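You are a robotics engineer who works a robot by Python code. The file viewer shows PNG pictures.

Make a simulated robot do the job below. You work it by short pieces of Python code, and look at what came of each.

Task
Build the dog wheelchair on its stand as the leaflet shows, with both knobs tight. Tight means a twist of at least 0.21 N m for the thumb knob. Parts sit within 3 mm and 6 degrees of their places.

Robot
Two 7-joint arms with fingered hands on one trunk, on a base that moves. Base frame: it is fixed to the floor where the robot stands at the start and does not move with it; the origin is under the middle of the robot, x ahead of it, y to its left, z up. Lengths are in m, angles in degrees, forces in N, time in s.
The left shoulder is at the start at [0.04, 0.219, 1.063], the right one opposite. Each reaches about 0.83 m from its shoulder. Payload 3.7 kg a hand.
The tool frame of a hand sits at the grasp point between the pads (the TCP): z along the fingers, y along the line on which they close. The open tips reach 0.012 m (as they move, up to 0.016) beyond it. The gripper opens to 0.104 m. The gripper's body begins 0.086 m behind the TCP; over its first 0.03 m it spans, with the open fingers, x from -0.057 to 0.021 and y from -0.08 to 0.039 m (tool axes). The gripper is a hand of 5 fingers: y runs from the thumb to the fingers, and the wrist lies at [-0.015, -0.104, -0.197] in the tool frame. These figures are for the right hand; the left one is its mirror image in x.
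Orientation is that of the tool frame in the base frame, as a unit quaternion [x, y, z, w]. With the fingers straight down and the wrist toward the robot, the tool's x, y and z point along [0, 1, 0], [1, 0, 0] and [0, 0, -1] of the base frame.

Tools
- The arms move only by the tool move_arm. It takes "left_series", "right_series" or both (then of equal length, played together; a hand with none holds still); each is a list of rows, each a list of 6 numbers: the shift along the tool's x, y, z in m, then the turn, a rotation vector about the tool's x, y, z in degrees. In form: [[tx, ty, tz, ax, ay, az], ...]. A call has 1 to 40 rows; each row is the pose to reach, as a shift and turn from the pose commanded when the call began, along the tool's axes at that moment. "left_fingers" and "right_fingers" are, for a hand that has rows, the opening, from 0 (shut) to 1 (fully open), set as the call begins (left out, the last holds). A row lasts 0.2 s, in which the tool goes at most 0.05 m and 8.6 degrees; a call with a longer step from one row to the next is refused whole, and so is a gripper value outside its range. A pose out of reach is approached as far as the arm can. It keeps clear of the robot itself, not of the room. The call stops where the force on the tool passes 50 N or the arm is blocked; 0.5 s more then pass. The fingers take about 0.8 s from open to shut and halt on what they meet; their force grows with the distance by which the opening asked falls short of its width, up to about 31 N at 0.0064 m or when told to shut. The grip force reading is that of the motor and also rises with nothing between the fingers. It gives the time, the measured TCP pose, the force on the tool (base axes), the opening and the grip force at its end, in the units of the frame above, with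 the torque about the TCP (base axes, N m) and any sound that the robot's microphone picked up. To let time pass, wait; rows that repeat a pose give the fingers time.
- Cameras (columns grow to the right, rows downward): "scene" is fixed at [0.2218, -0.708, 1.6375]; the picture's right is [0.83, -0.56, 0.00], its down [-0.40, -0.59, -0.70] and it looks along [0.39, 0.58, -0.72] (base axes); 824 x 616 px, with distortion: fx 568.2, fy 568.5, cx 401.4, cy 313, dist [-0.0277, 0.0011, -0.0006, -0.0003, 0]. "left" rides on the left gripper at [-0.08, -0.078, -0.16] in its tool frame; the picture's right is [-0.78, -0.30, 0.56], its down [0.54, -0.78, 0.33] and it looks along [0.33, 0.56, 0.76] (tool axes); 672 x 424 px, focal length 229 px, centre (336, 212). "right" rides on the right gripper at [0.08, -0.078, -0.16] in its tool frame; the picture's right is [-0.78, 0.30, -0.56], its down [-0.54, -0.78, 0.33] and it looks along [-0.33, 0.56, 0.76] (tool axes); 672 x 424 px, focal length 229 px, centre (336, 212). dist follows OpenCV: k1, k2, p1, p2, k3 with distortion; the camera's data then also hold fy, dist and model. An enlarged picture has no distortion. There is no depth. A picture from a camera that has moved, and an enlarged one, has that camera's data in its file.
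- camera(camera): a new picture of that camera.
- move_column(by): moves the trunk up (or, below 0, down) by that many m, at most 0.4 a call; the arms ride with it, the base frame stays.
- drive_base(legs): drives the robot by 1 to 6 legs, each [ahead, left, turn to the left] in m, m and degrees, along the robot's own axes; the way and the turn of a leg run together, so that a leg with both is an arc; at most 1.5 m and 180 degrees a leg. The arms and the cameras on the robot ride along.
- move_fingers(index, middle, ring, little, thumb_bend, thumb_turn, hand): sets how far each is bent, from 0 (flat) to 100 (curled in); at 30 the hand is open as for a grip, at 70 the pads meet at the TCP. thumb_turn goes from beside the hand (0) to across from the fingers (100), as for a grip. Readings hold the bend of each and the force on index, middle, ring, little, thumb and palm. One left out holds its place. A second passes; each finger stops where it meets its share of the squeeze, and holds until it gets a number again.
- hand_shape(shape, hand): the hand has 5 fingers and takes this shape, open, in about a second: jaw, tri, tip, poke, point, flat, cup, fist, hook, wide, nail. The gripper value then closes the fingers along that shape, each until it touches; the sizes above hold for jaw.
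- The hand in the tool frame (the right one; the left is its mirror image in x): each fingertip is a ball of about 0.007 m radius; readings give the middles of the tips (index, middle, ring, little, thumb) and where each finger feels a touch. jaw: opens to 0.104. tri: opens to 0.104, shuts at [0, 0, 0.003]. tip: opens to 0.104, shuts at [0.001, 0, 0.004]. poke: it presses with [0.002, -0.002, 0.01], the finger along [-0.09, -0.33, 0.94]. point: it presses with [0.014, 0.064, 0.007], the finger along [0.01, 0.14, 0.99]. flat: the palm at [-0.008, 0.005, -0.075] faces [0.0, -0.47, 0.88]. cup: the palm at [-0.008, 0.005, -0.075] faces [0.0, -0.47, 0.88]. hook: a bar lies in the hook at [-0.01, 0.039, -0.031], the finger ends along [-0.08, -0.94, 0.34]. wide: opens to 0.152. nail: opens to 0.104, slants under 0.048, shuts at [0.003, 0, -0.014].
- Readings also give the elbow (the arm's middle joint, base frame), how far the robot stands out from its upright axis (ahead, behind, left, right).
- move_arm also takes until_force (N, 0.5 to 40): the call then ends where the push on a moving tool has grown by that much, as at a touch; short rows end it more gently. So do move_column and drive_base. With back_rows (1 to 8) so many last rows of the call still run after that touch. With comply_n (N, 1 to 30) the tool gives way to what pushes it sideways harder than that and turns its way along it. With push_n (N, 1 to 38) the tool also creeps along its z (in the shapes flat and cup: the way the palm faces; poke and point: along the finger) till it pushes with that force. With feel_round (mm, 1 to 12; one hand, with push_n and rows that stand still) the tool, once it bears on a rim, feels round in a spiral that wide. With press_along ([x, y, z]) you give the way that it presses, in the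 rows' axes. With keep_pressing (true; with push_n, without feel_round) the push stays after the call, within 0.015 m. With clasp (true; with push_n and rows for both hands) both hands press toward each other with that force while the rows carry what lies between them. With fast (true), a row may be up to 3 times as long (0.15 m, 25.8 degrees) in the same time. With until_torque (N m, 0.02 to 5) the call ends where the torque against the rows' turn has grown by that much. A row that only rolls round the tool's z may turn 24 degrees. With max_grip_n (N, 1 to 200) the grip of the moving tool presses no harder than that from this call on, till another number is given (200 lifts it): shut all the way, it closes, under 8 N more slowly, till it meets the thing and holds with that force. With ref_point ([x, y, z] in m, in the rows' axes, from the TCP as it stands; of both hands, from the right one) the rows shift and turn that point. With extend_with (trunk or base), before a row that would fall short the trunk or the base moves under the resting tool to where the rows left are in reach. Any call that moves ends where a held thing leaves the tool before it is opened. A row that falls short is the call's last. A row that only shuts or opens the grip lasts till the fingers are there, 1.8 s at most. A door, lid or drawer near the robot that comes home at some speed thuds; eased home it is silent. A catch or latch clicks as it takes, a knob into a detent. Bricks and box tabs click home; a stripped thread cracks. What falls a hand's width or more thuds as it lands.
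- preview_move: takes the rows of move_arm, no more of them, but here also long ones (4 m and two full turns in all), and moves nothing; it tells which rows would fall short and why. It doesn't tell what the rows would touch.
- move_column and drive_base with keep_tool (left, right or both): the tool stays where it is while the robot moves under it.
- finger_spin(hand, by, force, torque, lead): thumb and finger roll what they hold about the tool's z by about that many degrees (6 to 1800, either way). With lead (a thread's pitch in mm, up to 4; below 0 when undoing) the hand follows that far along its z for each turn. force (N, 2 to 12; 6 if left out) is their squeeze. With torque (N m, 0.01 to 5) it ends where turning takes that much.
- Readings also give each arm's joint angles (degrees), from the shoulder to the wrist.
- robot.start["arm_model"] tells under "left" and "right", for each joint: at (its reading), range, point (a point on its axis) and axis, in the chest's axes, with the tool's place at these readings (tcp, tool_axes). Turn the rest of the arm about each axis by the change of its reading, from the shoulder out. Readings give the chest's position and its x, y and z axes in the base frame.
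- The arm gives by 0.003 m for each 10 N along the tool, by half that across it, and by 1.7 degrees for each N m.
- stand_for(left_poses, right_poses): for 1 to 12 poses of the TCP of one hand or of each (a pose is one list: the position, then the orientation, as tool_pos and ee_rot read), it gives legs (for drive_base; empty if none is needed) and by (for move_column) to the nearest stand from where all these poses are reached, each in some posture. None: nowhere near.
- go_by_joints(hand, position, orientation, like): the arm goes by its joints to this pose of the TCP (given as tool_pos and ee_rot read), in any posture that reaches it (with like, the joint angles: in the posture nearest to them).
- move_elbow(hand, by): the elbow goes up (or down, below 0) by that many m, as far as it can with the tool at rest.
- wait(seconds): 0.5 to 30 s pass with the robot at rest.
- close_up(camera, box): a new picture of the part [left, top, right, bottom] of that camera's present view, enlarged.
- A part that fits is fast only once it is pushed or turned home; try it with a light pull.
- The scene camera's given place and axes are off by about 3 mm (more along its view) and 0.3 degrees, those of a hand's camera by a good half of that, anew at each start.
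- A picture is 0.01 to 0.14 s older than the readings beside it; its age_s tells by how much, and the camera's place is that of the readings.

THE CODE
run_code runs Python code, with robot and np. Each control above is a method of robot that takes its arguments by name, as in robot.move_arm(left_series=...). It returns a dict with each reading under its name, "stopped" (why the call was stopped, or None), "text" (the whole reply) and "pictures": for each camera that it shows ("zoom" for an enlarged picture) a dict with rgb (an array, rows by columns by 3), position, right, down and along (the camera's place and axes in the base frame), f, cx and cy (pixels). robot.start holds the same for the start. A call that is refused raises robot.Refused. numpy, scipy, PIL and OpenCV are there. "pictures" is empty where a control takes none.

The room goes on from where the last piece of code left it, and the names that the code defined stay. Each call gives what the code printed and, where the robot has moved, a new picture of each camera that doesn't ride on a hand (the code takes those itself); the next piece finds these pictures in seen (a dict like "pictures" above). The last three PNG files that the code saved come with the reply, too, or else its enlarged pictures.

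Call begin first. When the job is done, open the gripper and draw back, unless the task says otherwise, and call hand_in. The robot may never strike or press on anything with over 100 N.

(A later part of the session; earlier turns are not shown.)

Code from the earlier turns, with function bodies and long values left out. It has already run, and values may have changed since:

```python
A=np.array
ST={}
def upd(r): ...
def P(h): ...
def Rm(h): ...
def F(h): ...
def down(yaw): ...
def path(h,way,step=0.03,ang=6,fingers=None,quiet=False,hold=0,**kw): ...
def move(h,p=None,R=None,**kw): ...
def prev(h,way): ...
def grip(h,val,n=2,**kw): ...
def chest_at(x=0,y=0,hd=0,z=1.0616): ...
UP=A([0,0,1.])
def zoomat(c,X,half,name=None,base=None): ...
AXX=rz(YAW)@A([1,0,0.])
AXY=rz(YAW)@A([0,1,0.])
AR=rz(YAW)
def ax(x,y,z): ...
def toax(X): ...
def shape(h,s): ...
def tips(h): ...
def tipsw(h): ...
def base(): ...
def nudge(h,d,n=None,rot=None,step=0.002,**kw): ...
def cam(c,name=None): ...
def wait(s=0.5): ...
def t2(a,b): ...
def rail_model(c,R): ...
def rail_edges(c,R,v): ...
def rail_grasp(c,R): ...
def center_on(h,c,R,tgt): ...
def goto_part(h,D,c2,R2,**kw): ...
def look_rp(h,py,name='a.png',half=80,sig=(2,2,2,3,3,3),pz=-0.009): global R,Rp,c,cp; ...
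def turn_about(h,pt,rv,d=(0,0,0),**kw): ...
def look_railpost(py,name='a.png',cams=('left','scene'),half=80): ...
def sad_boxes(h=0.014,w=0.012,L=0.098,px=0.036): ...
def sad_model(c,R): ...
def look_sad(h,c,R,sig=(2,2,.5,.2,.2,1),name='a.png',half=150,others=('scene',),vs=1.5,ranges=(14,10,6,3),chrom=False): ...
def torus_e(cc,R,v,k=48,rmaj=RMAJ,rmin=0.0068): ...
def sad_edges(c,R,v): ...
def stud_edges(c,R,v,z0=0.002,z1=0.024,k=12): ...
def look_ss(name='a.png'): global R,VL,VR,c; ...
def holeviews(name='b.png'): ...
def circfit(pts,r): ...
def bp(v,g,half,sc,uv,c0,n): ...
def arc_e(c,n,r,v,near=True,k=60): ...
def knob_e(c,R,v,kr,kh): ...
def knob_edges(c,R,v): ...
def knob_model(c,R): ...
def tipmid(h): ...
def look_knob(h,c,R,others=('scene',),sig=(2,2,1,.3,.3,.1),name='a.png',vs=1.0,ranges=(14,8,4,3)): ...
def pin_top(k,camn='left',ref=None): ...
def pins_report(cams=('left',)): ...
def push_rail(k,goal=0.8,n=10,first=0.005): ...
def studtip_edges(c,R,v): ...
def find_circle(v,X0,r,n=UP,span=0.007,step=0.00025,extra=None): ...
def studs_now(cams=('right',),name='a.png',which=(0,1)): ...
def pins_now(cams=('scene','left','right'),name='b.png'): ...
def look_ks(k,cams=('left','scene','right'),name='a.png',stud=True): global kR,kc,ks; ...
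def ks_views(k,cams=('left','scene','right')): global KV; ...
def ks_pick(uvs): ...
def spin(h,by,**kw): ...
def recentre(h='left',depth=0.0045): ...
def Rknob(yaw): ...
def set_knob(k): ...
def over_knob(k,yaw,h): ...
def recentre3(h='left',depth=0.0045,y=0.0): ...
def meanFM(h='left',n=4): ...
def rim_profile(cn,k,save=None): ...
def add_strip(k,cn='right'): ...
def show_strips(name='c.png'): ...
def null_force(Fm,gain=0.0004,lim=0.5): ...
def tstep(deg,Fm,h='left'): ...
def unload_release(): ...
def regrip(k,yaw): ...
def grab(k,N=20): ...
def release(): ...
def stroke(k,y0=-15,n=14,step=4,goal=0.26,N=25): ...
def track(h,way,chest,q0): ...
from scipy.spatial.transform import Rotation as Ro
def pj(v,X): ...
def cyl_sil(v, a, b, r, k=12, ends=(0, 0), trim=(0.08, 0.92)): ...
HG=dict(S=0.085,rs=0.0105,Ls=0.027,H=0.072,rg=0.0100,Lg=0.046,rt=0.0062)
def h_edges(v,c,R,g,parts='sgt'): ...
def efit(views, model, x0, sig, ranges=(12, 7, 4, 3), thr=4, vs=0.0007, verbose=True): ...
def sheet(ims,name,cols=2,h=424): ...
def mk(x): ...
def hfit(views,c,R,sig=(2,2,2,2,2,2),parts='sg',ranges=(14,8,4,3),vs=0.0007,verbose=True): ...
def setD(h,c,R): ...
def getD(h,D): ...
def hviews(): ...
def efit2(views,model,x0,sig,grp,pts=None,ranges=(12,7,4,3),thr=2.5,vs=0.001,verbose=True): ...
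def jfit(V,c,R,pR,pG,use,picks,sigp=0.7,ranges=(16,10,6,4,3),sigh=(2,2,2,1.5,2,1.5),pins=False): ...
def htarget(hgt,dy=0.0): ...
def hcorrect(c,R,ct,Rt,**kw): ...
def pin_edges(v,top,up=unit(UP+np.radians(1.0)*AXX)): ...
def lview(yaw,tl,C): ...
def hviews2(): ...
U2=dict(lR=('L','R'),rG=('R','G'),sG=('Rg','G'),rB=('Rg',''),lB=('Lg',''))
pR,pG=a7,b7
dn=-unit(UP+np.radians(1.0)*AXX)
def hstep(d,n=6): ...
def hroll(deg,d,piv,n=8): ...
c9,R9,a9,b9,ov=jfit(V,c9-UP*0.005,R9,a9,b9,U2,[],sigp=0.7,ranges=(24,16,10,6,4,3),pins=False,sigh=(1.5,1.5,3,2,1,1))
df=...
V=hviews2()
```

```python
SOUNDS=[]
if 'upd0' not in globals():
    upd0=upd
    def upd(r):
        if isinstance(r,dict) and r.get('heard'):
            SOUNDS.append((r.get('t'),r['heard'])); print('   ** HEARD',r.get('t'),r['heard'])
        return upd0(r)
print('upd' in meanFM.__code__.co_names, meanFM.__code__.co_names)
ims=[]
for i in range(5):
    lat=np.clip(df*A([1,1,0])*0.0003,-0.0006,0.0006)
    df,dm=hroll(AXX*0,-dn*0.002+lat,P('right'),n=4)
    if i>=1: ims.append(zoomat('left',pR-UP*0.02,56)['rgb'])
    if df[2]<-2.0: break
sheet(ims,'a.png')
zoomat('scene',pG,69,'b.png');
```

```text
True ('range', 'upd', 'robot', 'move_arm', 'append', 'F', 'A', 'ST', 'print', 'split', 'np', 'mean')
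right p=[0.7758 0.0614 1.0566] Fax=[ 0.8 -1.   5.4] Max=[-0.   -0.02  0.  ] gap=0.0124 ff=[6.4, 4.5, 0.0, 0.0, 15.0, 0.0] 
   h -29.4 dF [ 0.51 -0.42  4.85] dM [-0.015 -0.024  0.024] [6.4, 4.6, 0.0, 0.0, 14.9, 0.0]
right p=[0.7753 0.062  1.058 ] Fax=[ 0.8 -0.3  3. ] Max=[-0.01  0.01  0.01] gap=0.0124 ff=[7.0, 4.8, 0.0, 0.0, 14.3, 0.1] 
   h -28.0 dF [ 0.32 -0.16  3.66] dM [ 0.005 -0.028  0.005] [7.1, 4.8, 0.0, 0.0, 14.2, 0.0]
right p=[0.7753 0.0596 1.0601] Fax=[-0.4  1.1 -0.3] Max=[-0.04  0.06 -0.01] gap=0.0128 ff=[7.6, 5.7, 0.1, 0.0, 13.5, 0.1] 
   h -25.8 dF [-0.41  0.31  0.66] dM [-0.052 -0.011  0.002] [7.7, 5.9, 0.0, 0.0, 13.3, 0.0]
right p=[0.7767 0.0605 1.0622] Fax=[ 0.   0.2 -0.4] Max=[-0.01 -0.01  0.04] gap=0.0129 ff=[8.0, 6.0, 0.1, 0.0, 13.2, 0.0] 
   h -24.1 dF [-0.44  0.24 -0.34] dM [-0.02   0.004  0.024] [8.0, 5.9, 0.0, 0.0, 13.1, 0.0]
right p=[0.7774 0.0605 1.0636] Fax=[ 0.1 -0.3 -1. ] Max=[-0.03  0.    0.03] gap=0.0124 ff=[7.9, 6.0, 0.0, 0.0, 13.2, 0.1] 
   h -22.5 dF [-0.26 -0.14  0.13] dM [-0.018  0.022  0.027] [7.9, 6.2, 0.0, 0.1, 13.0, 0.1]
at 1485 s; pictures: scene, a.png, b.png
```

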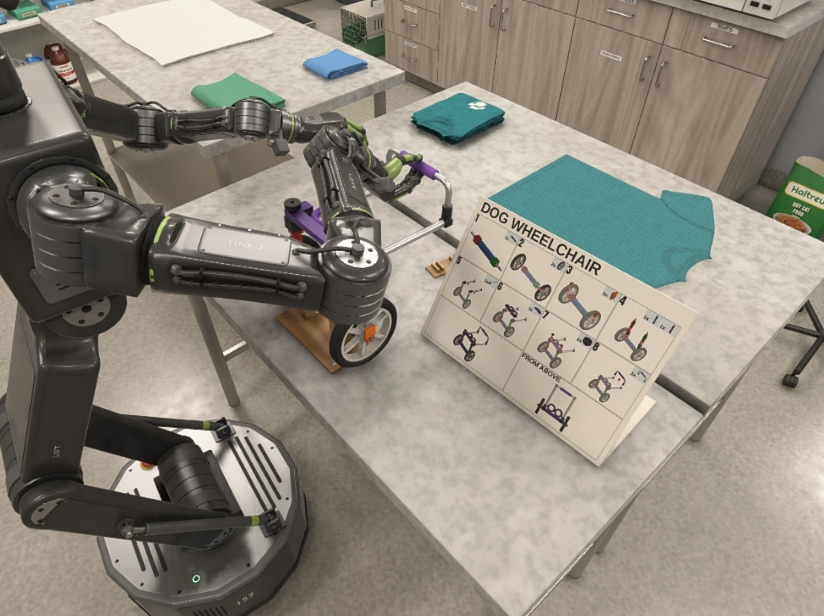

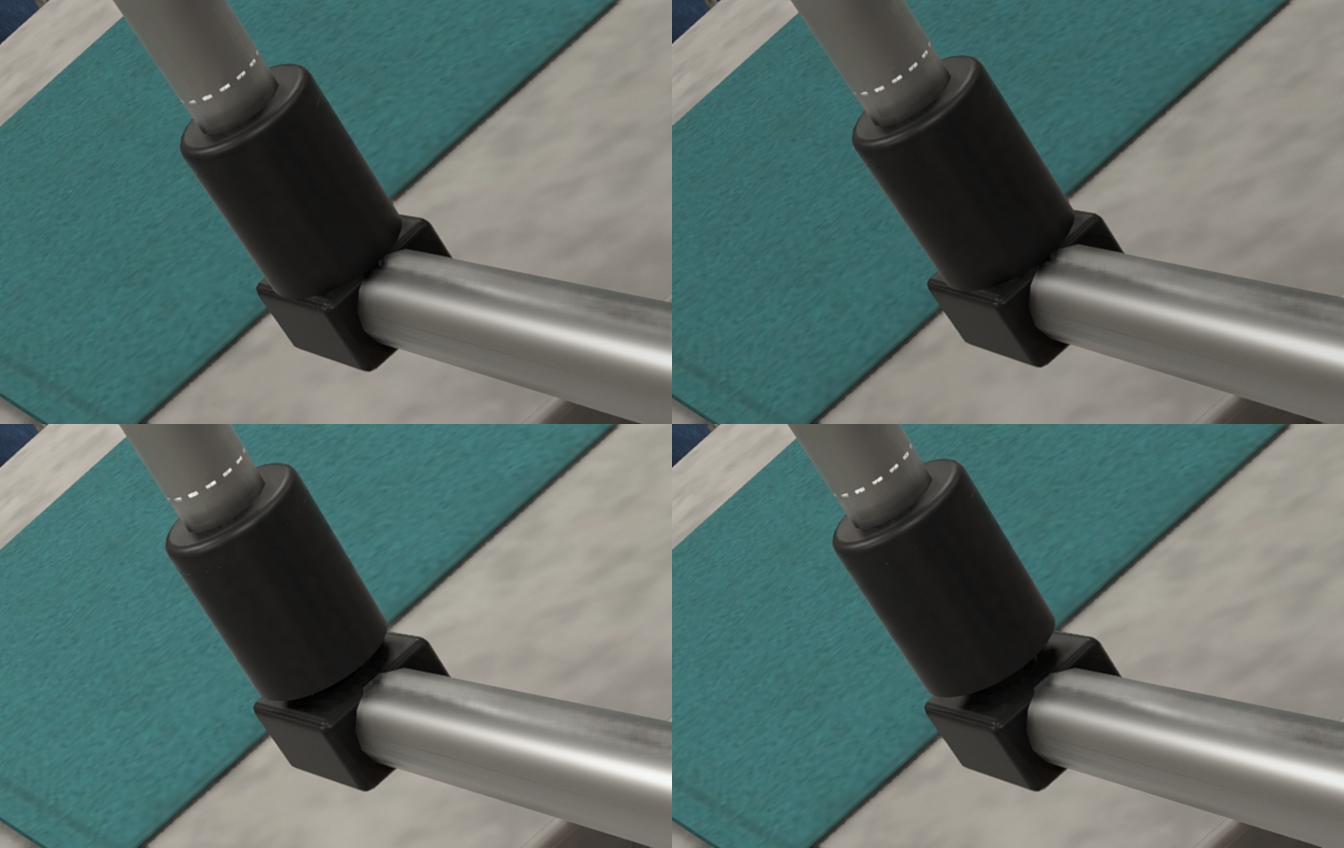

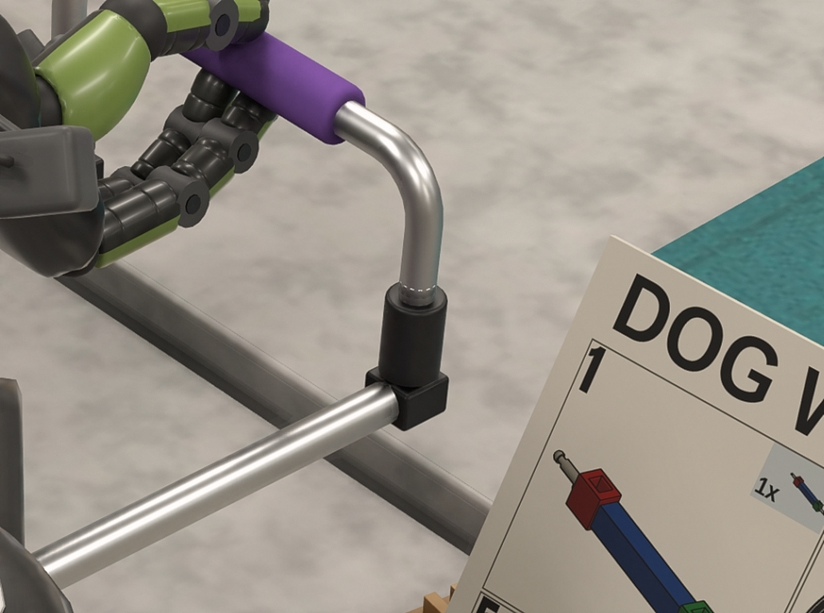

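```python
for i in range(4):
    lat=np.clip(df*A([1,1,0])*0.0003,-0.0006,0.0006)
    df,dm=hroll(AXX*0,dn*0.0012+lat,P('right'),n=4)
    if df[2]>0.9: break
grip('right',0.0,n=2,max_grip_n=5)
grip('right',0.38,n=3)
print(tipsw('right')[[0,1,4]],ST['right_finger forces'])
nudge('right',-AXX*0.026,step=0.004)
nudge('right',UP*0.06-AXX*0.004,step=0.01)
wait(0.5)
sheet([zoomat('left',pR-UP*0.02,56)['rgb'],zoomat('scene',pG,69)['rgb']],'a.png')
```

```text
right p=[0.7771 0.0602 1.0633] Fax=[ 0.9 -0.5 -0.7] Max=[ 0.04 -0.    0.  ] gap=0.0124 ff=[8.1, 5.8, 0.0, 0.0, 13.1, 0.1] 
   h -23.1 dF [-0.29 -0.06  0.23] dM [-0.015  0.002  0.022] [7.9, 6.0, 0.1, 0.0, 13.1, 0.0]
right p=[0.7761 0.0621 1.0613] Fax=[-0.2  1.2 -0.1] Max=[ 0.02 -0.    0.04] gap=0.0122 ff=[7.9, 6.0, 0.1, 0.0, 13.1, 0.0] 
   h -25.0 dF [-0.14  0.06  0.33] dM [ 0.008 -0.003  0.04 ] [8.1, 6.0, 0.0, 0.0, 13.2, 0.1]
right p=[0.7762 0.0621 1.061 ] Fax=[-0.1  0.3 -0.6] Max=[-0.01  0.02  0.03] gap=0.0122 ff=[7.9, 6.0, 0.0, 0.1, 13.3, 0.0] 
   h -25.4 dF [-0.14  0.21  0.33] dM [-0.002 -0.021  0.017] [7.9, 6.0, 0.0, 0.0, 13.3, 0.0]
right p=[0.7762 0.0607 1.0594] Fax=[ 0.3 -0.   0. ] Max=[-0.04  0.03 -0.01] gap=0.0122 ff=[7.7, 5.7, 0.0, 0.0, 13.6, 0.0] 
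   h -27.0 dF [-0.44  0.18  1.56] dM [-0.01  -0.014  0.022] [7.6, 5.7, 0.0, 0.1, 13.8, 0.0]
right t=1493.1 p=[0.7761 0.0605 1.059 ] F=[ 1.2 -0.3 -0.3] M=[-0.05  0.    0.03] gap=0.0131 grip=5.8 j=[  72.   36.  -80.  107.   30.  -65. -109.]
   >> right joints allow a turn about the tool's z of: [310.0, -140.0]
right t=1494.9 p=[0.7762 0.0604 1.059 ] F=[-0.1  0.6 -0.7] M=[ 0.02 -0.02  0.  ] gap=0.0391 grip=0.0 j=[  72.   36.  -80.  107.   30.  -65. -109.]
   >> right joints allow a turn about the tool's z of: [310.0, -140.0]
[[0.7813 0.0555 1.0311]
 [0.7782 0.0714 1.0337]
 [0.7797 0.0585 1.0862]] [0.0, 0.1, 0.0, 0.0, 0.0, 0.1]
right p=[0.7512 0.0582 1.0589] Fax=[0.6 0.7 1. ] Max=[ 0.01 -0.    0.  ] gap=0.0391 ff=[0.0, 0.0, 0.1, 0.0, 0.0, 0.1] 
right p=[0.7454 0.0594 1.1186] Fax=[-0.4  0.6 -1.1] Max=[0.03 0.01 0.  ] gap=0.0391 ff=[0.0, 0.0, 0.0, 0.0, 0.1, 0.1]
at 1499 s; pictures: scene, a.png
```

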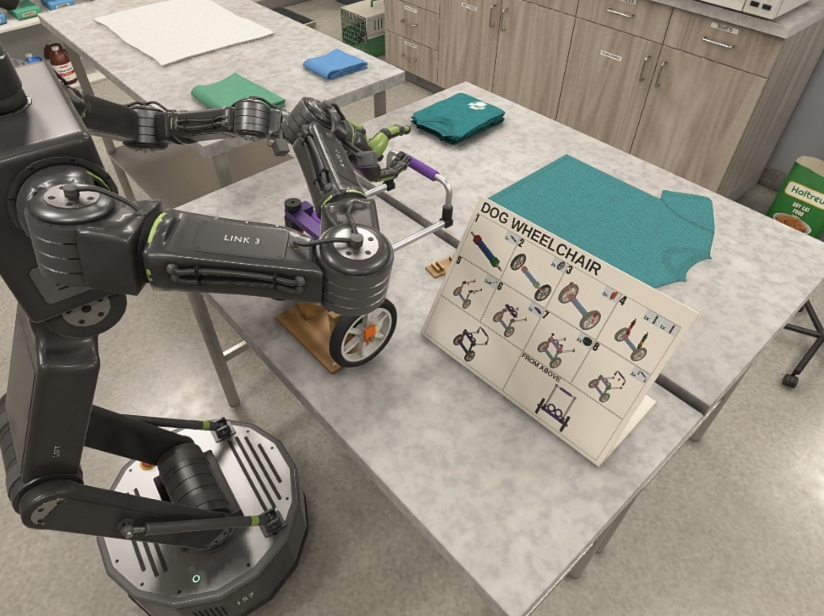

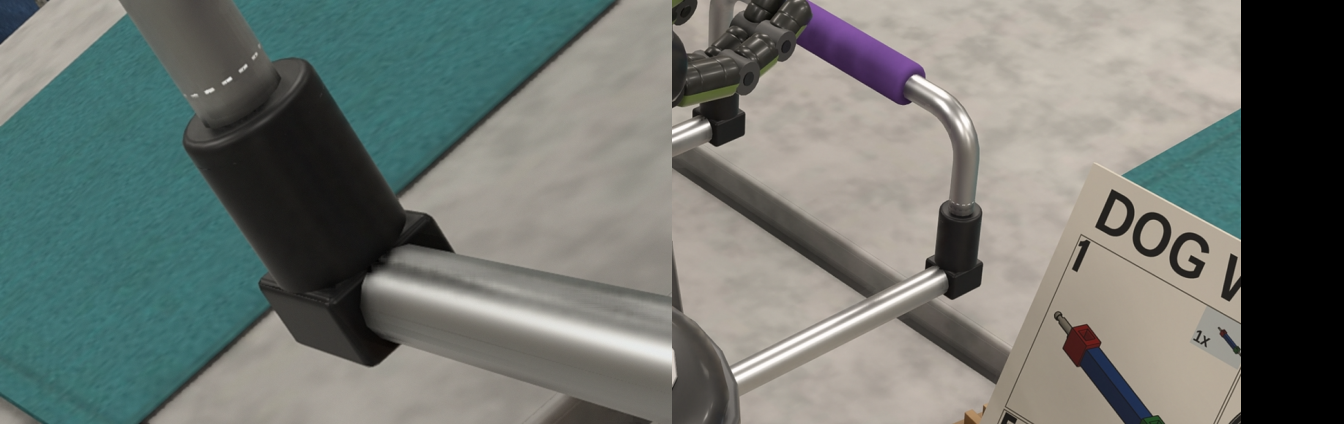

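```python
from scipy.spatial.transform import Slerp
Rn=Rm('right'); Re=down(60)
sl=Slerp([0,1],Ro.from_matrix([Rn,Re]))
ch=chest_at(*base()[:2],0,ST['chest position'][2])
way=[(A([0.74,0.05,1.16]),Rn),(A([0.71,-0.03,1.16]),sl(0.25).as_matrix()),(A([0.67,-0.10,1.14]),sl(0.5).as_matrix()),(A([0.63,-0.15,1.11]),sl(0.75).as_matrix()),(A([0.60,-0.19,1.08]),Re)]
q=track('right',way,ch,ST['right_joint angles'])
print(prev('right',way)['text'] if False else '')
path('right',way,step=0.02,ang=5)
wait(0.5)
zoomat('scene',ax(0.08,0,0.08),130,'a.png'); cam('right','b.png');
```

```text
[0.74 0.05 1.16] [  90.   41.  -85.  116.   46.  -70. -107.] margin 28
[ 0.71 -0.03  1.16] [ 98.  50. -85. 116.  66. -73. -84.] margin 28
[ 0.67 -0.1   1.14] [ 98.  60. -81. 113.  83. -75. -67.] margin 31
[ 0.63 -0.15  1.11] [ 89.  69. -73. 108.  97. -75. -52.] margin 36
[ 0.6  -0.19  1.08] [ 67.  76. -55.  99. 110. -74. -40.] margin 41

right t=1506.4 p=[ 0.5992 -0.1917  1.0824] F=[-0.6 -0.1  0.9] M=[-0.01 -0.01 -0.02] gap=0.0391 grip=0.1 j=[ 61.  76. -47. 100. 108. -76. -38.]
   >> right joints allow a turn about the tool's z of: [200.0, -140.0]
at 1507 s; pictures: scene, a.png, b.png
```

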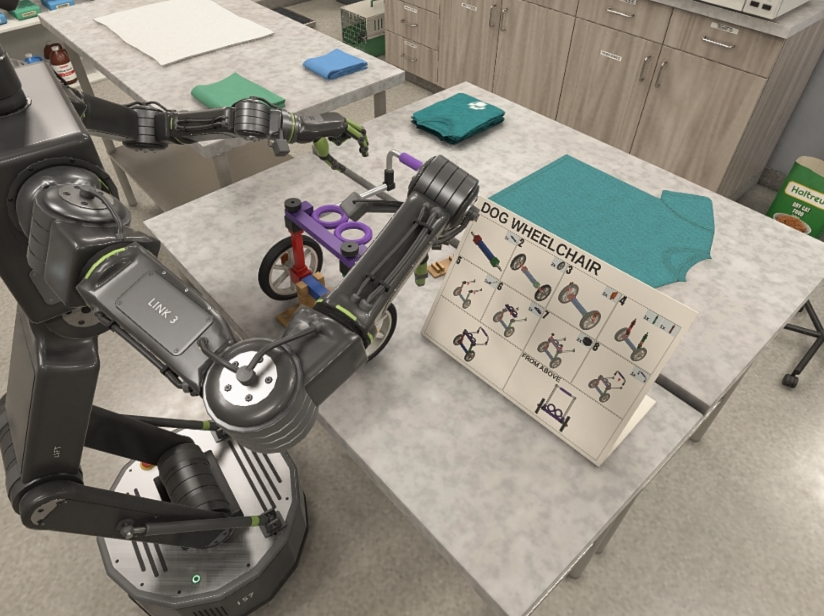

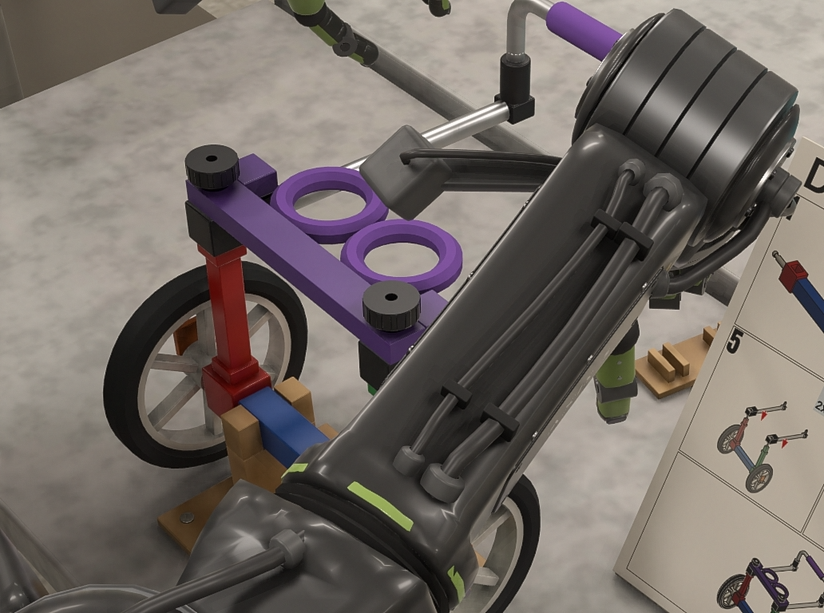

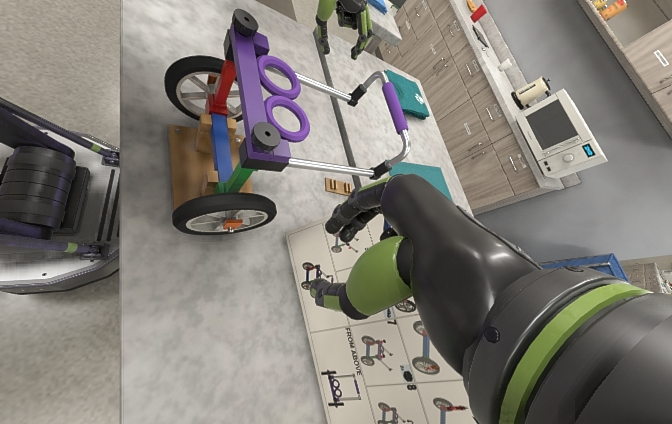

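```python
path('right',[(A([0.58,-0.25,1.05]),down(70)),(A([0.52,-0.27,0.90]),down(75))],step=0.02,ang=5)
nudge('left',UP*0.06+AXY*0.02,step=0.015)
path('left',[(A([0.75,0.25,1.14]),down(-15))],step=0.02,ang=5)
shape('left','poke')
wait(0.5)
print(tips('left'),ST['left_elbow'])
ims=[zoomat('right',ax(0,-0.085,0.02),56)['rgb'],zoomat('right',ax(0,0.085,0.02),56)['rgb'],zoomat('scene',ax(0,-0.085,0.05),69)['rgb'],zoomat('scene',ax(0,0.085,0.05),69)['rgb']]
sheet(ims,'a.png'); cam('left','b.png');
```

```text
right t=1510.4 p=[ 0.5206 -0.2699  0.8992] F=[ 0.6  0.2 -0.4] M=[ 0.02  0.   -0.03] gap=0.0391 grip=0.1 j=[ 34.  85. -55.  92. 125. -61. -86.]
   >> right joints allow a turn about the tool's z of: [40.0, -120.0]
left p=[0.739  0.2696 1.06  ] Fax=[ 0.1  0.7 -0.4] Max=[0.01 0.02 0.  ] gap=0.0397 ff=[0.1, 0.0, 0.0, 0.1, 0.0, 0.1] 
left t=1514.3 p=[0.7494 0.2491 1.1375] F=[-0.6  0.1 -0.4] M=[ 0.    0.   -0.02] gap=0.0397 grip=0.1 j=[ 77.  24. -50.  89.  52. -93.  33.]
   >> left joints allow a turn about the tool's z of: [90.0, -110.0]
poke 0.0001 [[-0.0025, 0.0038, 0.0039], [0.009, -0.0031, -0.0447], [0.0247, -0.0062, -0.0507], [0.0385, -0.0088, -0.0549], [-0.0106, 0.0, -0.0392]]
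[[-0.0015 -0.0011  0.0031]
 [ 0.009  -0.0039 -0.046 ]
 [ 0.0253 -0.0068 -0.0551]
 [ 0.0383 -0.0088 -0.0613]
 [-0.0069 -0.0029 -0.0409]] [0.4922, 0.484, 1.1804]
at 1516 s; pictures: scene, a.png, b.png
```

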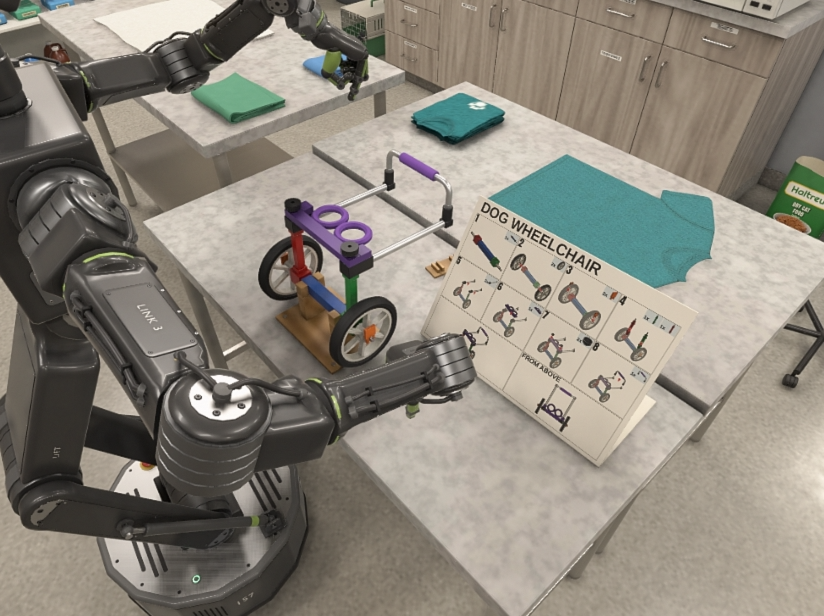

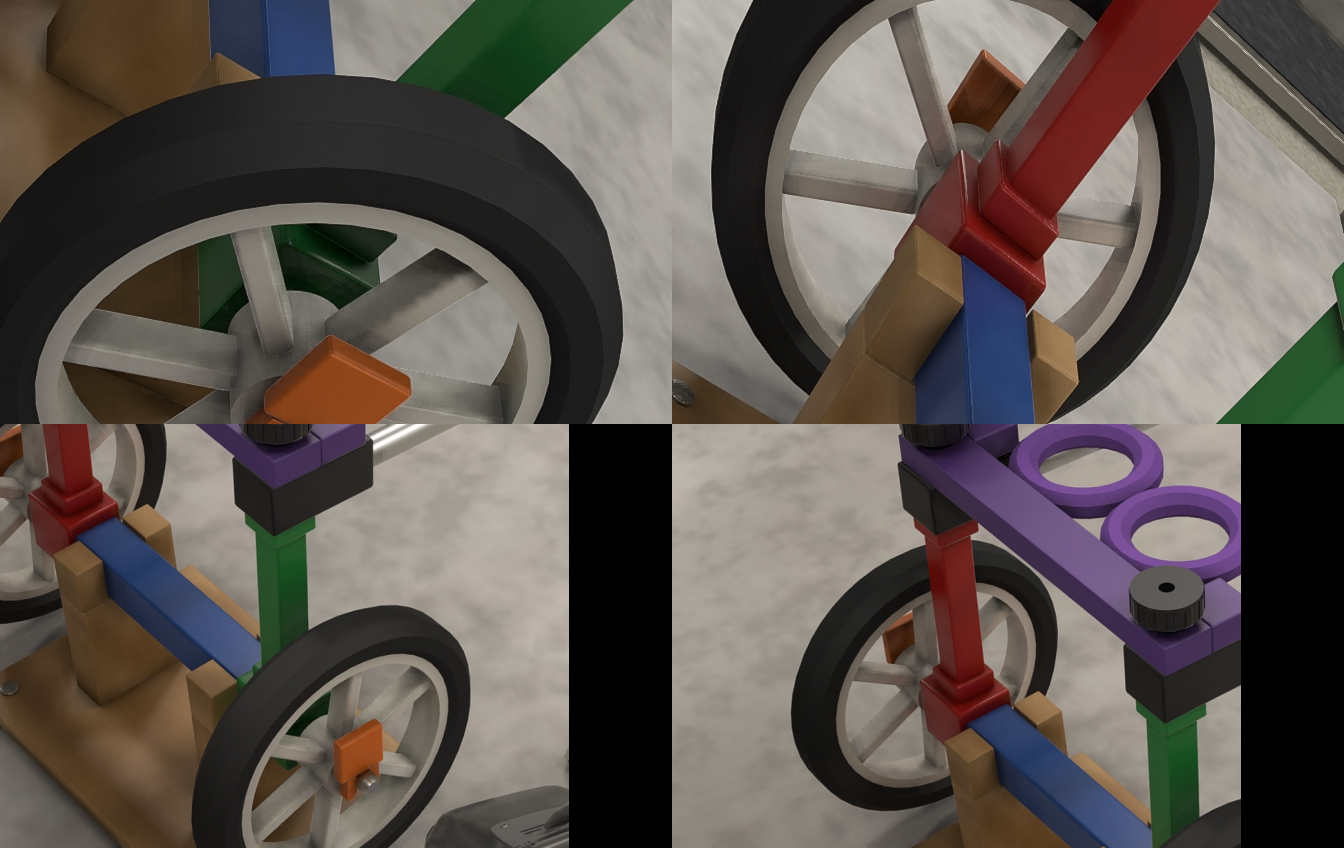

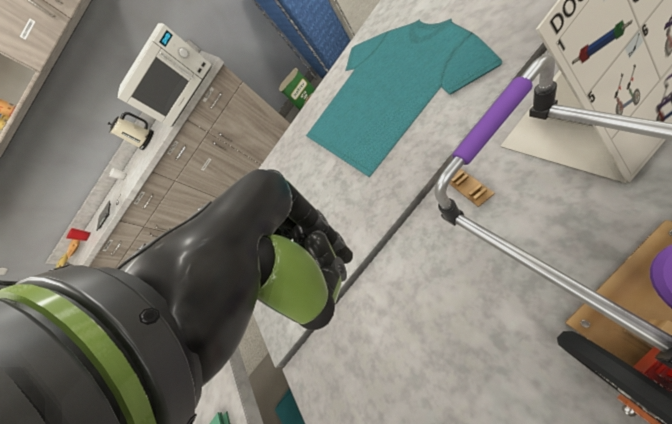

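```python
cg=(pR+pG)/2-UP*0.0265+AXX*0.003; Rg=htarget(0)[1]; Rg=Ro.from_rotvec(np.radians(1.0)*AXY).as_matrix()@Rg
def hmeasure(c,R):
    vs_=[zoomat('scene',c+UP*0.04,75),zoomat('left',c+UP*0.04,120)]
    f=lambda x:(c+x[:3]*1e-3,Ro.from_rotvec(np.radians(x[3:6])).as_matrix()@R)
    x,ov=efit2(vs_,lambda x,v,i:h_edges(v,*f(x),HG,parts='sg'),[0]*6,[2,2,2,1,1.5,1],[0,1],ranges=(12,8,5,3))
    cc,RR=f(x); print('handle',np.round(toax(cc),4),'up',np.round(np.degrees(AR.T@RR[:,2])[:2],2),'yaw',round(np.degrees((AR.T@RR[:,0])[1]),2))
    return cc,RR,ov
HCc,HRr,ov=hmeasure(cg,Rg); sheet(ov,'a.png')
def poke_to(h,X,R,clear=0.012):
    t=tips(h)[0]; move(h,X+UP*(0.007+clear)-R@t,R,step=0.012,ang=4)
def poke_press(h,fmax,nmax=30,fast_n=0):
    f0,m0=meanFM(h,5)
    n0=len(SOUNDS)
    for i in range(nmax):
        r=None
        nudge(h,-UP*0.0012,step=0.0012,hold=1)
        f=F(h)-f0
        if f[2]>fmax or abs(f[0])>4 or abs(f[1])>4: break
    f,m=meanFM(h,5); print('  pressed',np.round(f-f0,2),'tip ax',np.round(toax(tipsw(h)[0]),4),'sounds',SOUNDS[n0:])
X=HCc+HRr@A([0,0.056,0.075+0.007]); print(X)
R=down(-15)
poke_to('left',X,R,0.04); poke_to('left',X,R,0.006); wait(0.5)
print(tipsw('left')[0]-X)
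sheet([zoomat('scene',X,69)['rgb'],zoomat('left',X,56)['rgb']],'b.png')
```

```text
fit pts [112, 101] med px [0.28, 0.3] cam shifts mm [-0.7  0.8 -0.5  0.6 -0.7  0.1]
handle [0.2367 0.0003 0.1205] up [2.57 0.34] yaw -0.1
[0.7748 0.1173 1.0666]
left t=1519.4 p=[0.7765 0.12   1.1162] F=[ 0.  -0.3 -0.6] M=[-0.03  0.02  0.01] gap=0.0001 grip=0.1 j=[ 81.   5. -57.  70.  44. -87.  38.]
   >> left joints allow a turn about the tool's z of: [70.0, -70.0]
   err mm [ 0.3  1.6 -0.5] deg 0.5
left t=1520.3 p=[0.7762 0.1213 1.0842] F=[ 0.6 -1.1  0.7] M=[-0.03  0.01  0.  ] gap=0.0001 grip=0.0 j=[ 77.   6. -58.  72.  42. -85.  39.]
   >> left joints allow a turn about the tool's z of: [70.0, -70.0]
   err mm [-0.6  0.8  1.9] deg 0.28
[-0.0005  0.0008  0.015 ]
at 1521 s; pictures: scene, a.png, b.png
```

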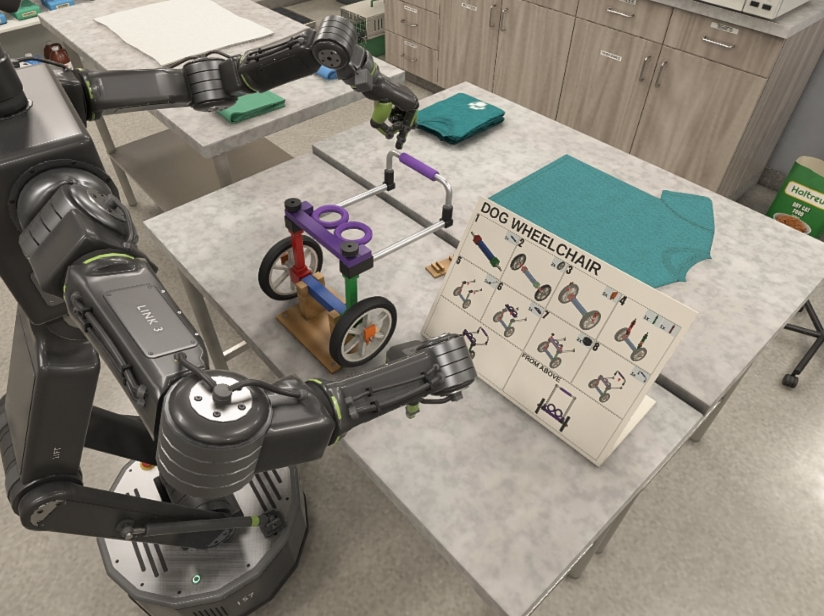

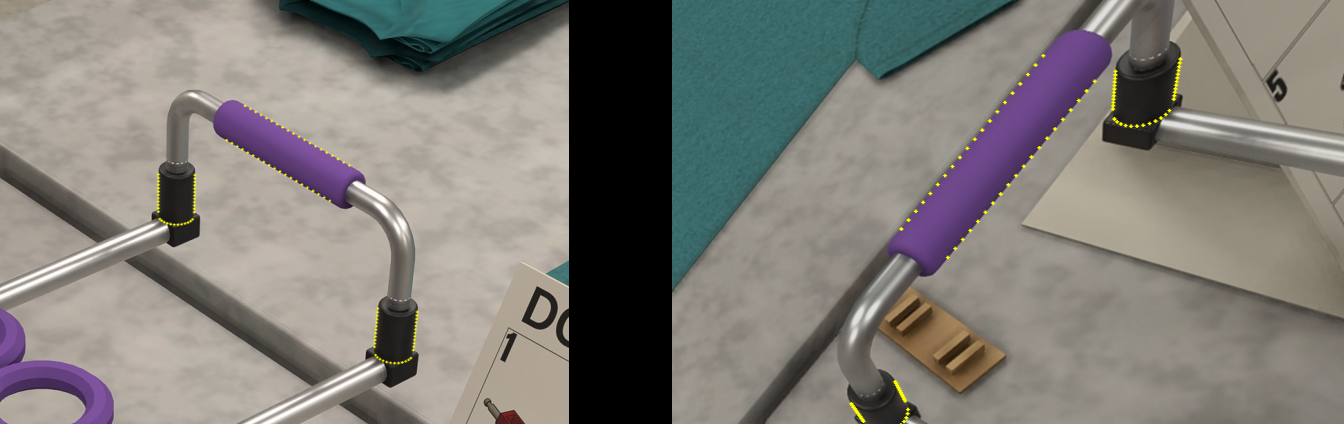

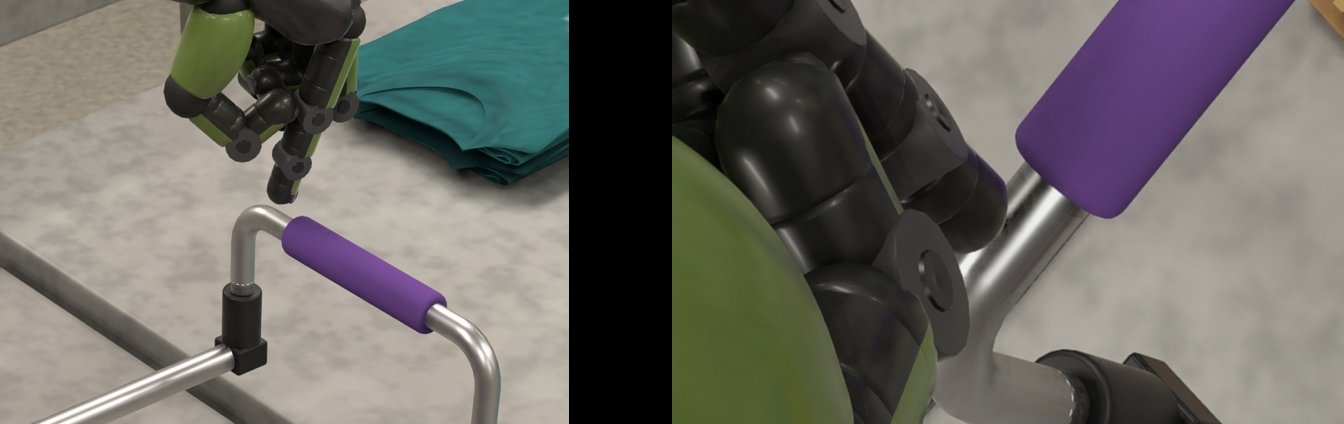

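```python
nudge('left',-UP*0.005+AXX*0.001,step=0.002)
poke_press('left',7.0,nmax=16)
ims=[zoomat('scene',HCc+UP*0.04,75)['rgb']]
nudge('left',UP*0.008,step=0.002); nudge('left',UP*0.02,step=0.007)
X=HCc+HRr@A([0,-0.056,0.075+0.007])
poke_to('left',X,down(-15),0.025); poke_to('left',X,down(-15),0.006); wait(0.5)
print(tipsw('left')[0]-X)
ims.append(zoomat('scene',X,69)['rgb'])
sheet(ims,'a.png')
```

```text
left p=[0.7766 0.1197 1.0796] Fax=[-0.6 -1.2 -0.5] Max=[-0.   -0.01  0.02] gap=0.0001 ff=[0.0, 0.1, 0.0, 0.0, 0.0, 0.1] 
left p=[0.7756 0.1181 1.078 ] Fax=[-0.4  0.2 -0.2] Max=[0.04 0.05 0.  ] gap=0.0001 ff=[0.0, 0.0, 0.1, 0.0, 0.0, 0.0] 
   ** HEARD 1524.7 snap, snap
left p=[0.7766 0.1204 1.0763] Fax=[-0.3 -0.1 -0.3] Max=[-0.03 -0.01  0.01] gap=0.0001 ff=[0.5, 0.0, 0.0, 0.0, 0.0, 0.1] 
   >> heard: snap, snap
left p=[0.777  0.1209 1.076 ] Fax=[ 1.5 -0.3 -0.1] Max=[ 0.    0.   -0.01] gap=0.0001 ff=[0.7, 0.0, 0.2, 0.1, 0.0, 0.0] 
left p=[0.7782 0.1205 1.0745] Fax=[ 1.2 -0.1  0.6] Max=[0.02 0.02 0.02] gap=0.0001 ff=[0.9, 0.1, 0.0, 0.0, 0.0, 0.0] 
left p=[0.7771 0.119  1.0735] Fax=[ 1.2 -1.1  0.5] Max=[ 0.01 -0.02  0.02] gap=0.0001 ff=[1.5, 0.0, 0.1, 0.0, 0.0, 0.0] 
left p=[0.7768 0.1183 1.0707] Fax=[0.3 0.2 0. ] Max=[-0.   -0.01  0.02] gap=0.0001 ff=[0.4, 0.1, 0.1, 0.1, 0.0, 0.1] 
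left p=[0.7774 0.1189 1.0702] Fax=[ 0.3 -0.7  0.2] Max=[ 0.03 -0.01 -0.02] gap=0.0001 ff=[0.8, 0.0, 0.0, 0.0, 0.0, 0.0] 
left p=[0.7782 0.1182 1.0682] Fax=[-0.1  0.4  0.6] Max=[-0.04  0.    0.02] gap=0.0001 ff=[0.4, 0.1, 0.0, 0.0, 0.1, 0.1] 
left p=[0.7778 0.1179 1.068 ] Fax=[ 0.5 -0.3 -0.5] Max=[ 0.01 -0.02  0.  ] gap=0.0001 ff=[0.3, 0.1, 0.1, 0.0, 0.1, 0.0] 
left p=[0.7764 0.1191 1.0658] Fax=[ 1.2 -0.   0.1] Max=[-0.02  0.02  0.02] gap=0.0001 ff=[0.4, 0.0, 0.0, 0.0, 0.1, 0.1] 
left p=[0.7765 0.1188 1.0661] Fax=[ 0.3  0.7 -1. ] Max=[-0.01 -0.02  0.  ] gap=0.0001 ff=[0.5, 0.1, 0.0, 0.1, 0.0, 0.0] 
left p=[0.7771 0.1179 1.0654] Fax=[ 0.2 -0.5 -0.4] Max=[0.   0.01 0.01] gap=0.0001 ff=[0.4, 0.1, 0.1, 0.0, 0.0, 0.0] 
left p=[0.777  0.1185 1.0628] Fax=[ 0.2  0.6 -0.1] Max=[0.04 0.01 0.05] gap=0.0001 ff=[0.1, 0.0, 0.0, 0.1, 0.0, 0.0] 
left p=[0.7779 0.1177 1.0629] Fax=[ 0.3 -0.  -0.1] Max=[0.02 0.02 0.  ] gap=0.0001 ff=[0.1, 0.0, 0.0, 0.1, 0.1, 0.0] 
left p=[0.7769 0.118  1.0611] Fax=[-0.4  0.5 -0.5] Max=[ 0.01  0.02 -0.01] gap=0.0001 ff=[0.1, 0.0, 0.0, 0.2, 0.0, 0.0] 
left p=[0.7775 0.1202 1.0613] Fax=[-0.6 -0.3  0.2] Max=[0.04 0.01 0.  ] gap=0.0001 ff=[0.2, 0.0, 0.0, 0.1, 0.0, 0.1] 
  pressed [-0.04  0.3   0.36] tip ax [0.2416 0.0574 0.1929] sounds [(1524.7, 'snap, snap')]
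left p=[0.7767 0.119  1.0668] Fax=[ 1.  -0.2 -0.4] Max=[ 0.    0.   -0.03] gap=0.0001 ff=[0.4, 0.1, 0.1, 0.1, 0.1, 0.0] 
left p=[0.7767 0.1197 1.0876] Fax=[ 0.5 -0.2  0.3] Max=[-0.02  0.02  0.  ] gap=0.0001 ff=[0.0, 0.1, 0.0, 0.0, 0.0, 0.0] 
left t=1539.7 p=[0.7883 0.0068 1.1032] F=[-0.4 -0.5 -0.9] M=[ 0.03 -0.02  0.02] gap=0.0001 grip=0.2 j=[ 91. -13. -72.  42.  54. -73.  41.]
   >> left joints allow a turn about the tool's z of: [40.0, -20.0]
   err mm [-0.2 -2.   0.7] deg 0.2
left t=1540.4 p=[0.7893 0.01   1.0834] F=[-0.2  0.1  0.3] M=[0.03 0.02 0.  ] gap=0.0001 grip=0.1 j=[ 89. -12. -76.  44.  55. -71.  42.]
   >> left joints allow a turn about the tool's z of: [40.0, -20.0]
   err mm [ 0.8  1.2 -0.1] deg 0.2
[0.0006 0.0009 0.013 ]
at 1541 s; pictures: scene, a.png
```

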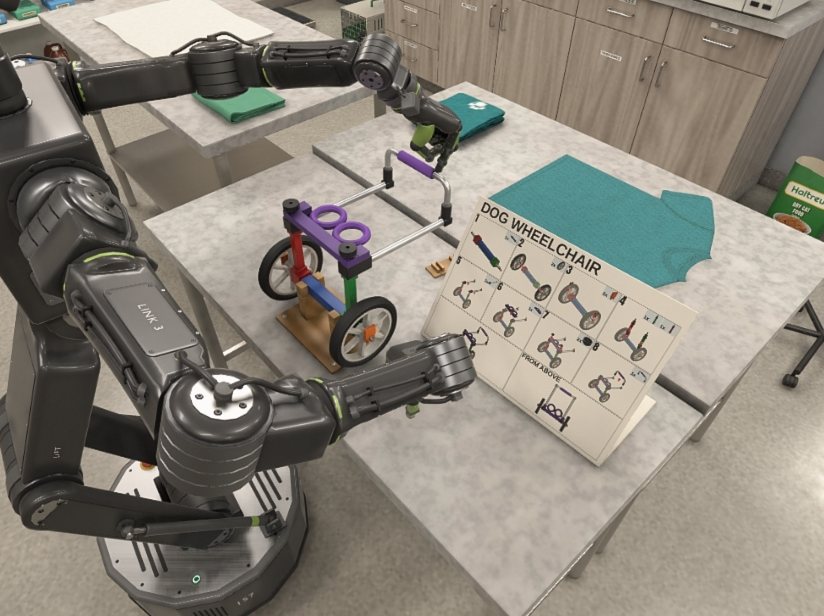

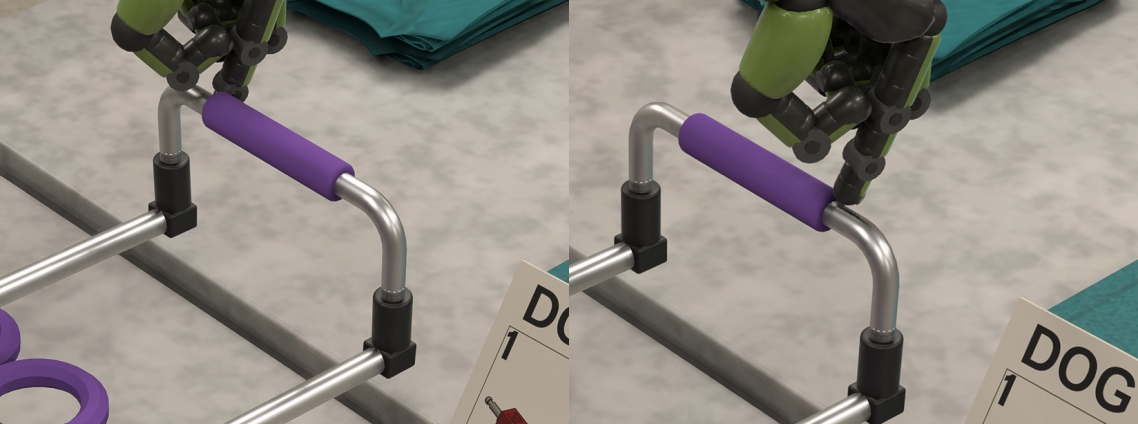

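```python
nudge('left',UP*0.02,step=0.007)
path('left',[(A([0.76,0.15,1.13]),down(-15)),(A([0.75,0.24,1.12]),down(-15))],step=0.02)
wait(0.5)
Rg=Ro.from_rotvec(np.radians(-1.0)*AXY).as_matrix()@HRr
HCc,HRr,ov=hmeasure(HCc+UP*0.004-AXX*0.0025,Rg); sheet(ov,'a.png')
print(SOUNDS)
```

```text
left p=[0.7865 0.0105 1.1037] Fax=[ 0.3 -0.   0.3] Max=[ 0.01 -0.01 -0.04] gap=0.0001 ff=[0.1, 0.1, 0.0, 0.0, 0.0, 0.1] 
left t=1545.0 p=[0.7494 0.241  1.1168] F=[ 0.5 -0.6  0.2] M=[-0.04 -0.03  0.  ] gap=0.0001 grip=0.1 j=[ 93.  32. -80.  89.  67. -75.  45.]
   >> left joints allow a turn about the tool's z of: [100.0, -110.0]
fit pts [109, 89] med px [0.46, 0.45] cam shifts mm [ 0.   0.2  0.2 -0.3 -0.1  0.2]
handle [0.233  0.0008 0.1258] up [1.42 0.12] yaw -0.22
[(1524.7, 'snap, snap')]
at 1545 s; pictures: scene, a.png
```

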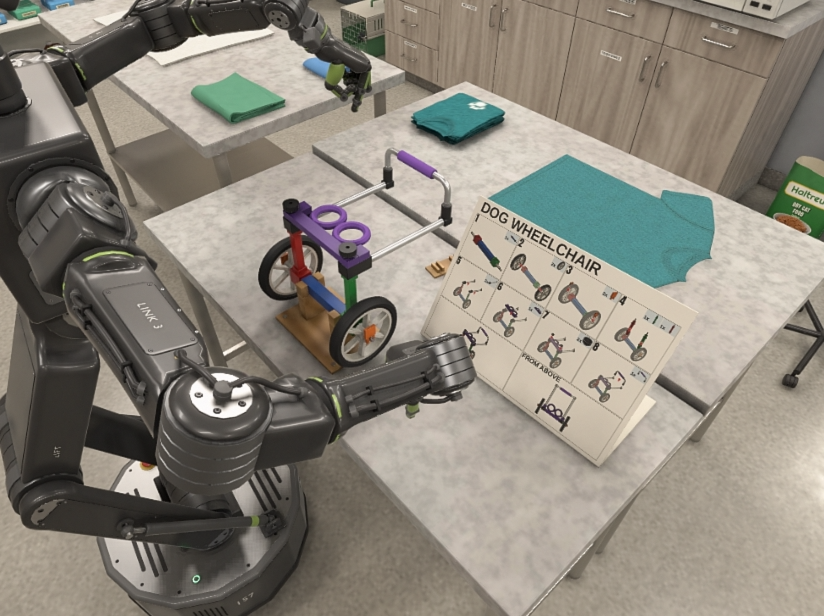

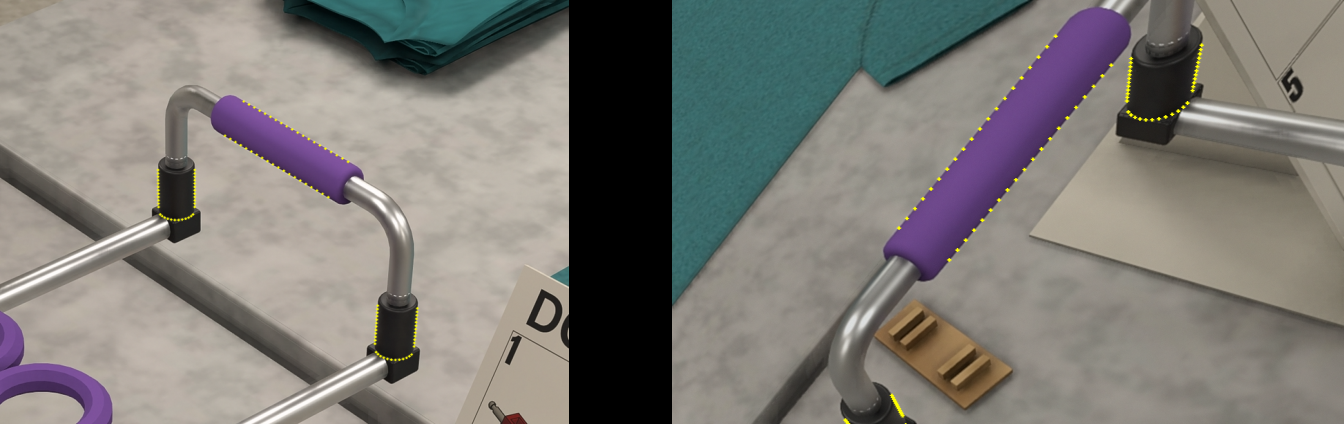

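```python
X=HCc+HRr@A([0.0003,0.0,0.075+0.0098])
path('left',[(A([0.765,0.13,1.13]),down(-15))],step=0.02)
poke_to('left',X,down(-15),0.02); poke_to('left',X,down(-15),0.005); wait(0.5)
e=X-tipsw('left')[0]; print(e)
nudge('left',e*A([1,1,0]),step=0.001); wait(0.5)
print(tipsw('left')[0]-X)
def press2(h,fmax,nmax=14,d=0.0008,stop_sound=True):
    f0,m0=meanFM(h,6); n0=len(SOUNDS)
    for i in range(nmax):
        upd(robot.move_arm(**{h+'_series':[list(Rm(h).T@(-UP*d))+[0,0,0]]*3}))
        f=F(h)-f0
        print('  ',i,np.round(AR.T@f,1),ST[h+'_finger forces'][0],np.round(toax(tipsw(h)[0]),4))
        if f[2]>fmax or abs(f[0])>3 or abs(f[1])>3 or (stop_sound and len(SOUNDS)>n0): break
nudge('left',-UP*0.003,step=0.001)
press2('left',3.0,nmax=12)
sheet([zoomat('scene',X-UP*0.03,69)['rgb'],zoomat('left',X,56)['rgb']],'a.png')
```

```text
left t=1547.8 p=[0.7658 0.1293 1.1303] F=[-0.1  0.3  1. ] M=[0.03 0.01 0.  ] gap=0.0001 grip=0.0 j=[ 95.  13. -81.  74.  65. -76.  48.]
   >> left joints allow a turn about the tool's z of: [80.0, -80.0]
left t=1550.0 p=[0.7779 0.0634 1.1066] F=[ 0.2  0.  -0.1] M=[-0.01 -0.01  0.02] gap=0.0001 grip=0.2 j=[ 94.   1. -83.  61.  63. -72.  48.]
   >> left joints allow a turn about the tool's z of: [60.0, -50.0]
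   err mm [ 1.3 -0.6  1.2] deg 0.2
left t=1550.7 p=[0.7745 0.0639 1.0905] F=[ 0.6  0.5 -0.3] M=[-0.05  0.    0.01] gap=0.0001 grip=0.2 j=[ 93.   1. -84.  63.  62. -72.  50.]
   >> left joints allow a turn about the tool's z of: [60.0, -50.0]
   err mm [-2.1 -0.1  0.1] deg 0.2
[ 0.0011 -0.0002 -0.0148]
left p=[0.7762 0.0641 1.0896] Fax=[ 0.6  0.9 -0.1] Max=[-0.   -0.01 -0.01] gap=0.0001 ff=[0.1, 0.1, 0.0, 0.0, 0.0, 0.0] 
[-0.0004  0.0001  0.0112]
left p=[0.7763 0.0635 1.0885] Fax=[0.5 0.2 0.6] Max=[-0.03  0.02 -0.03] gap=0.0001 ff=[0.7, 0.1, 0.1, 0.0, 0.0, 0.0] 
   0 [-0.5 -0.4  0.7] 0.0 [0.2344 0.0004 0.2212]
   1 [-0.2 -0.5  2. ] 2.3 [0.2349 0.0025 0.2199]
   2 [0.5 0.5 3.6] 3.9 [0.2353 0.0029 0.2178]
at 1558 s; pictures: scene, a.png
```

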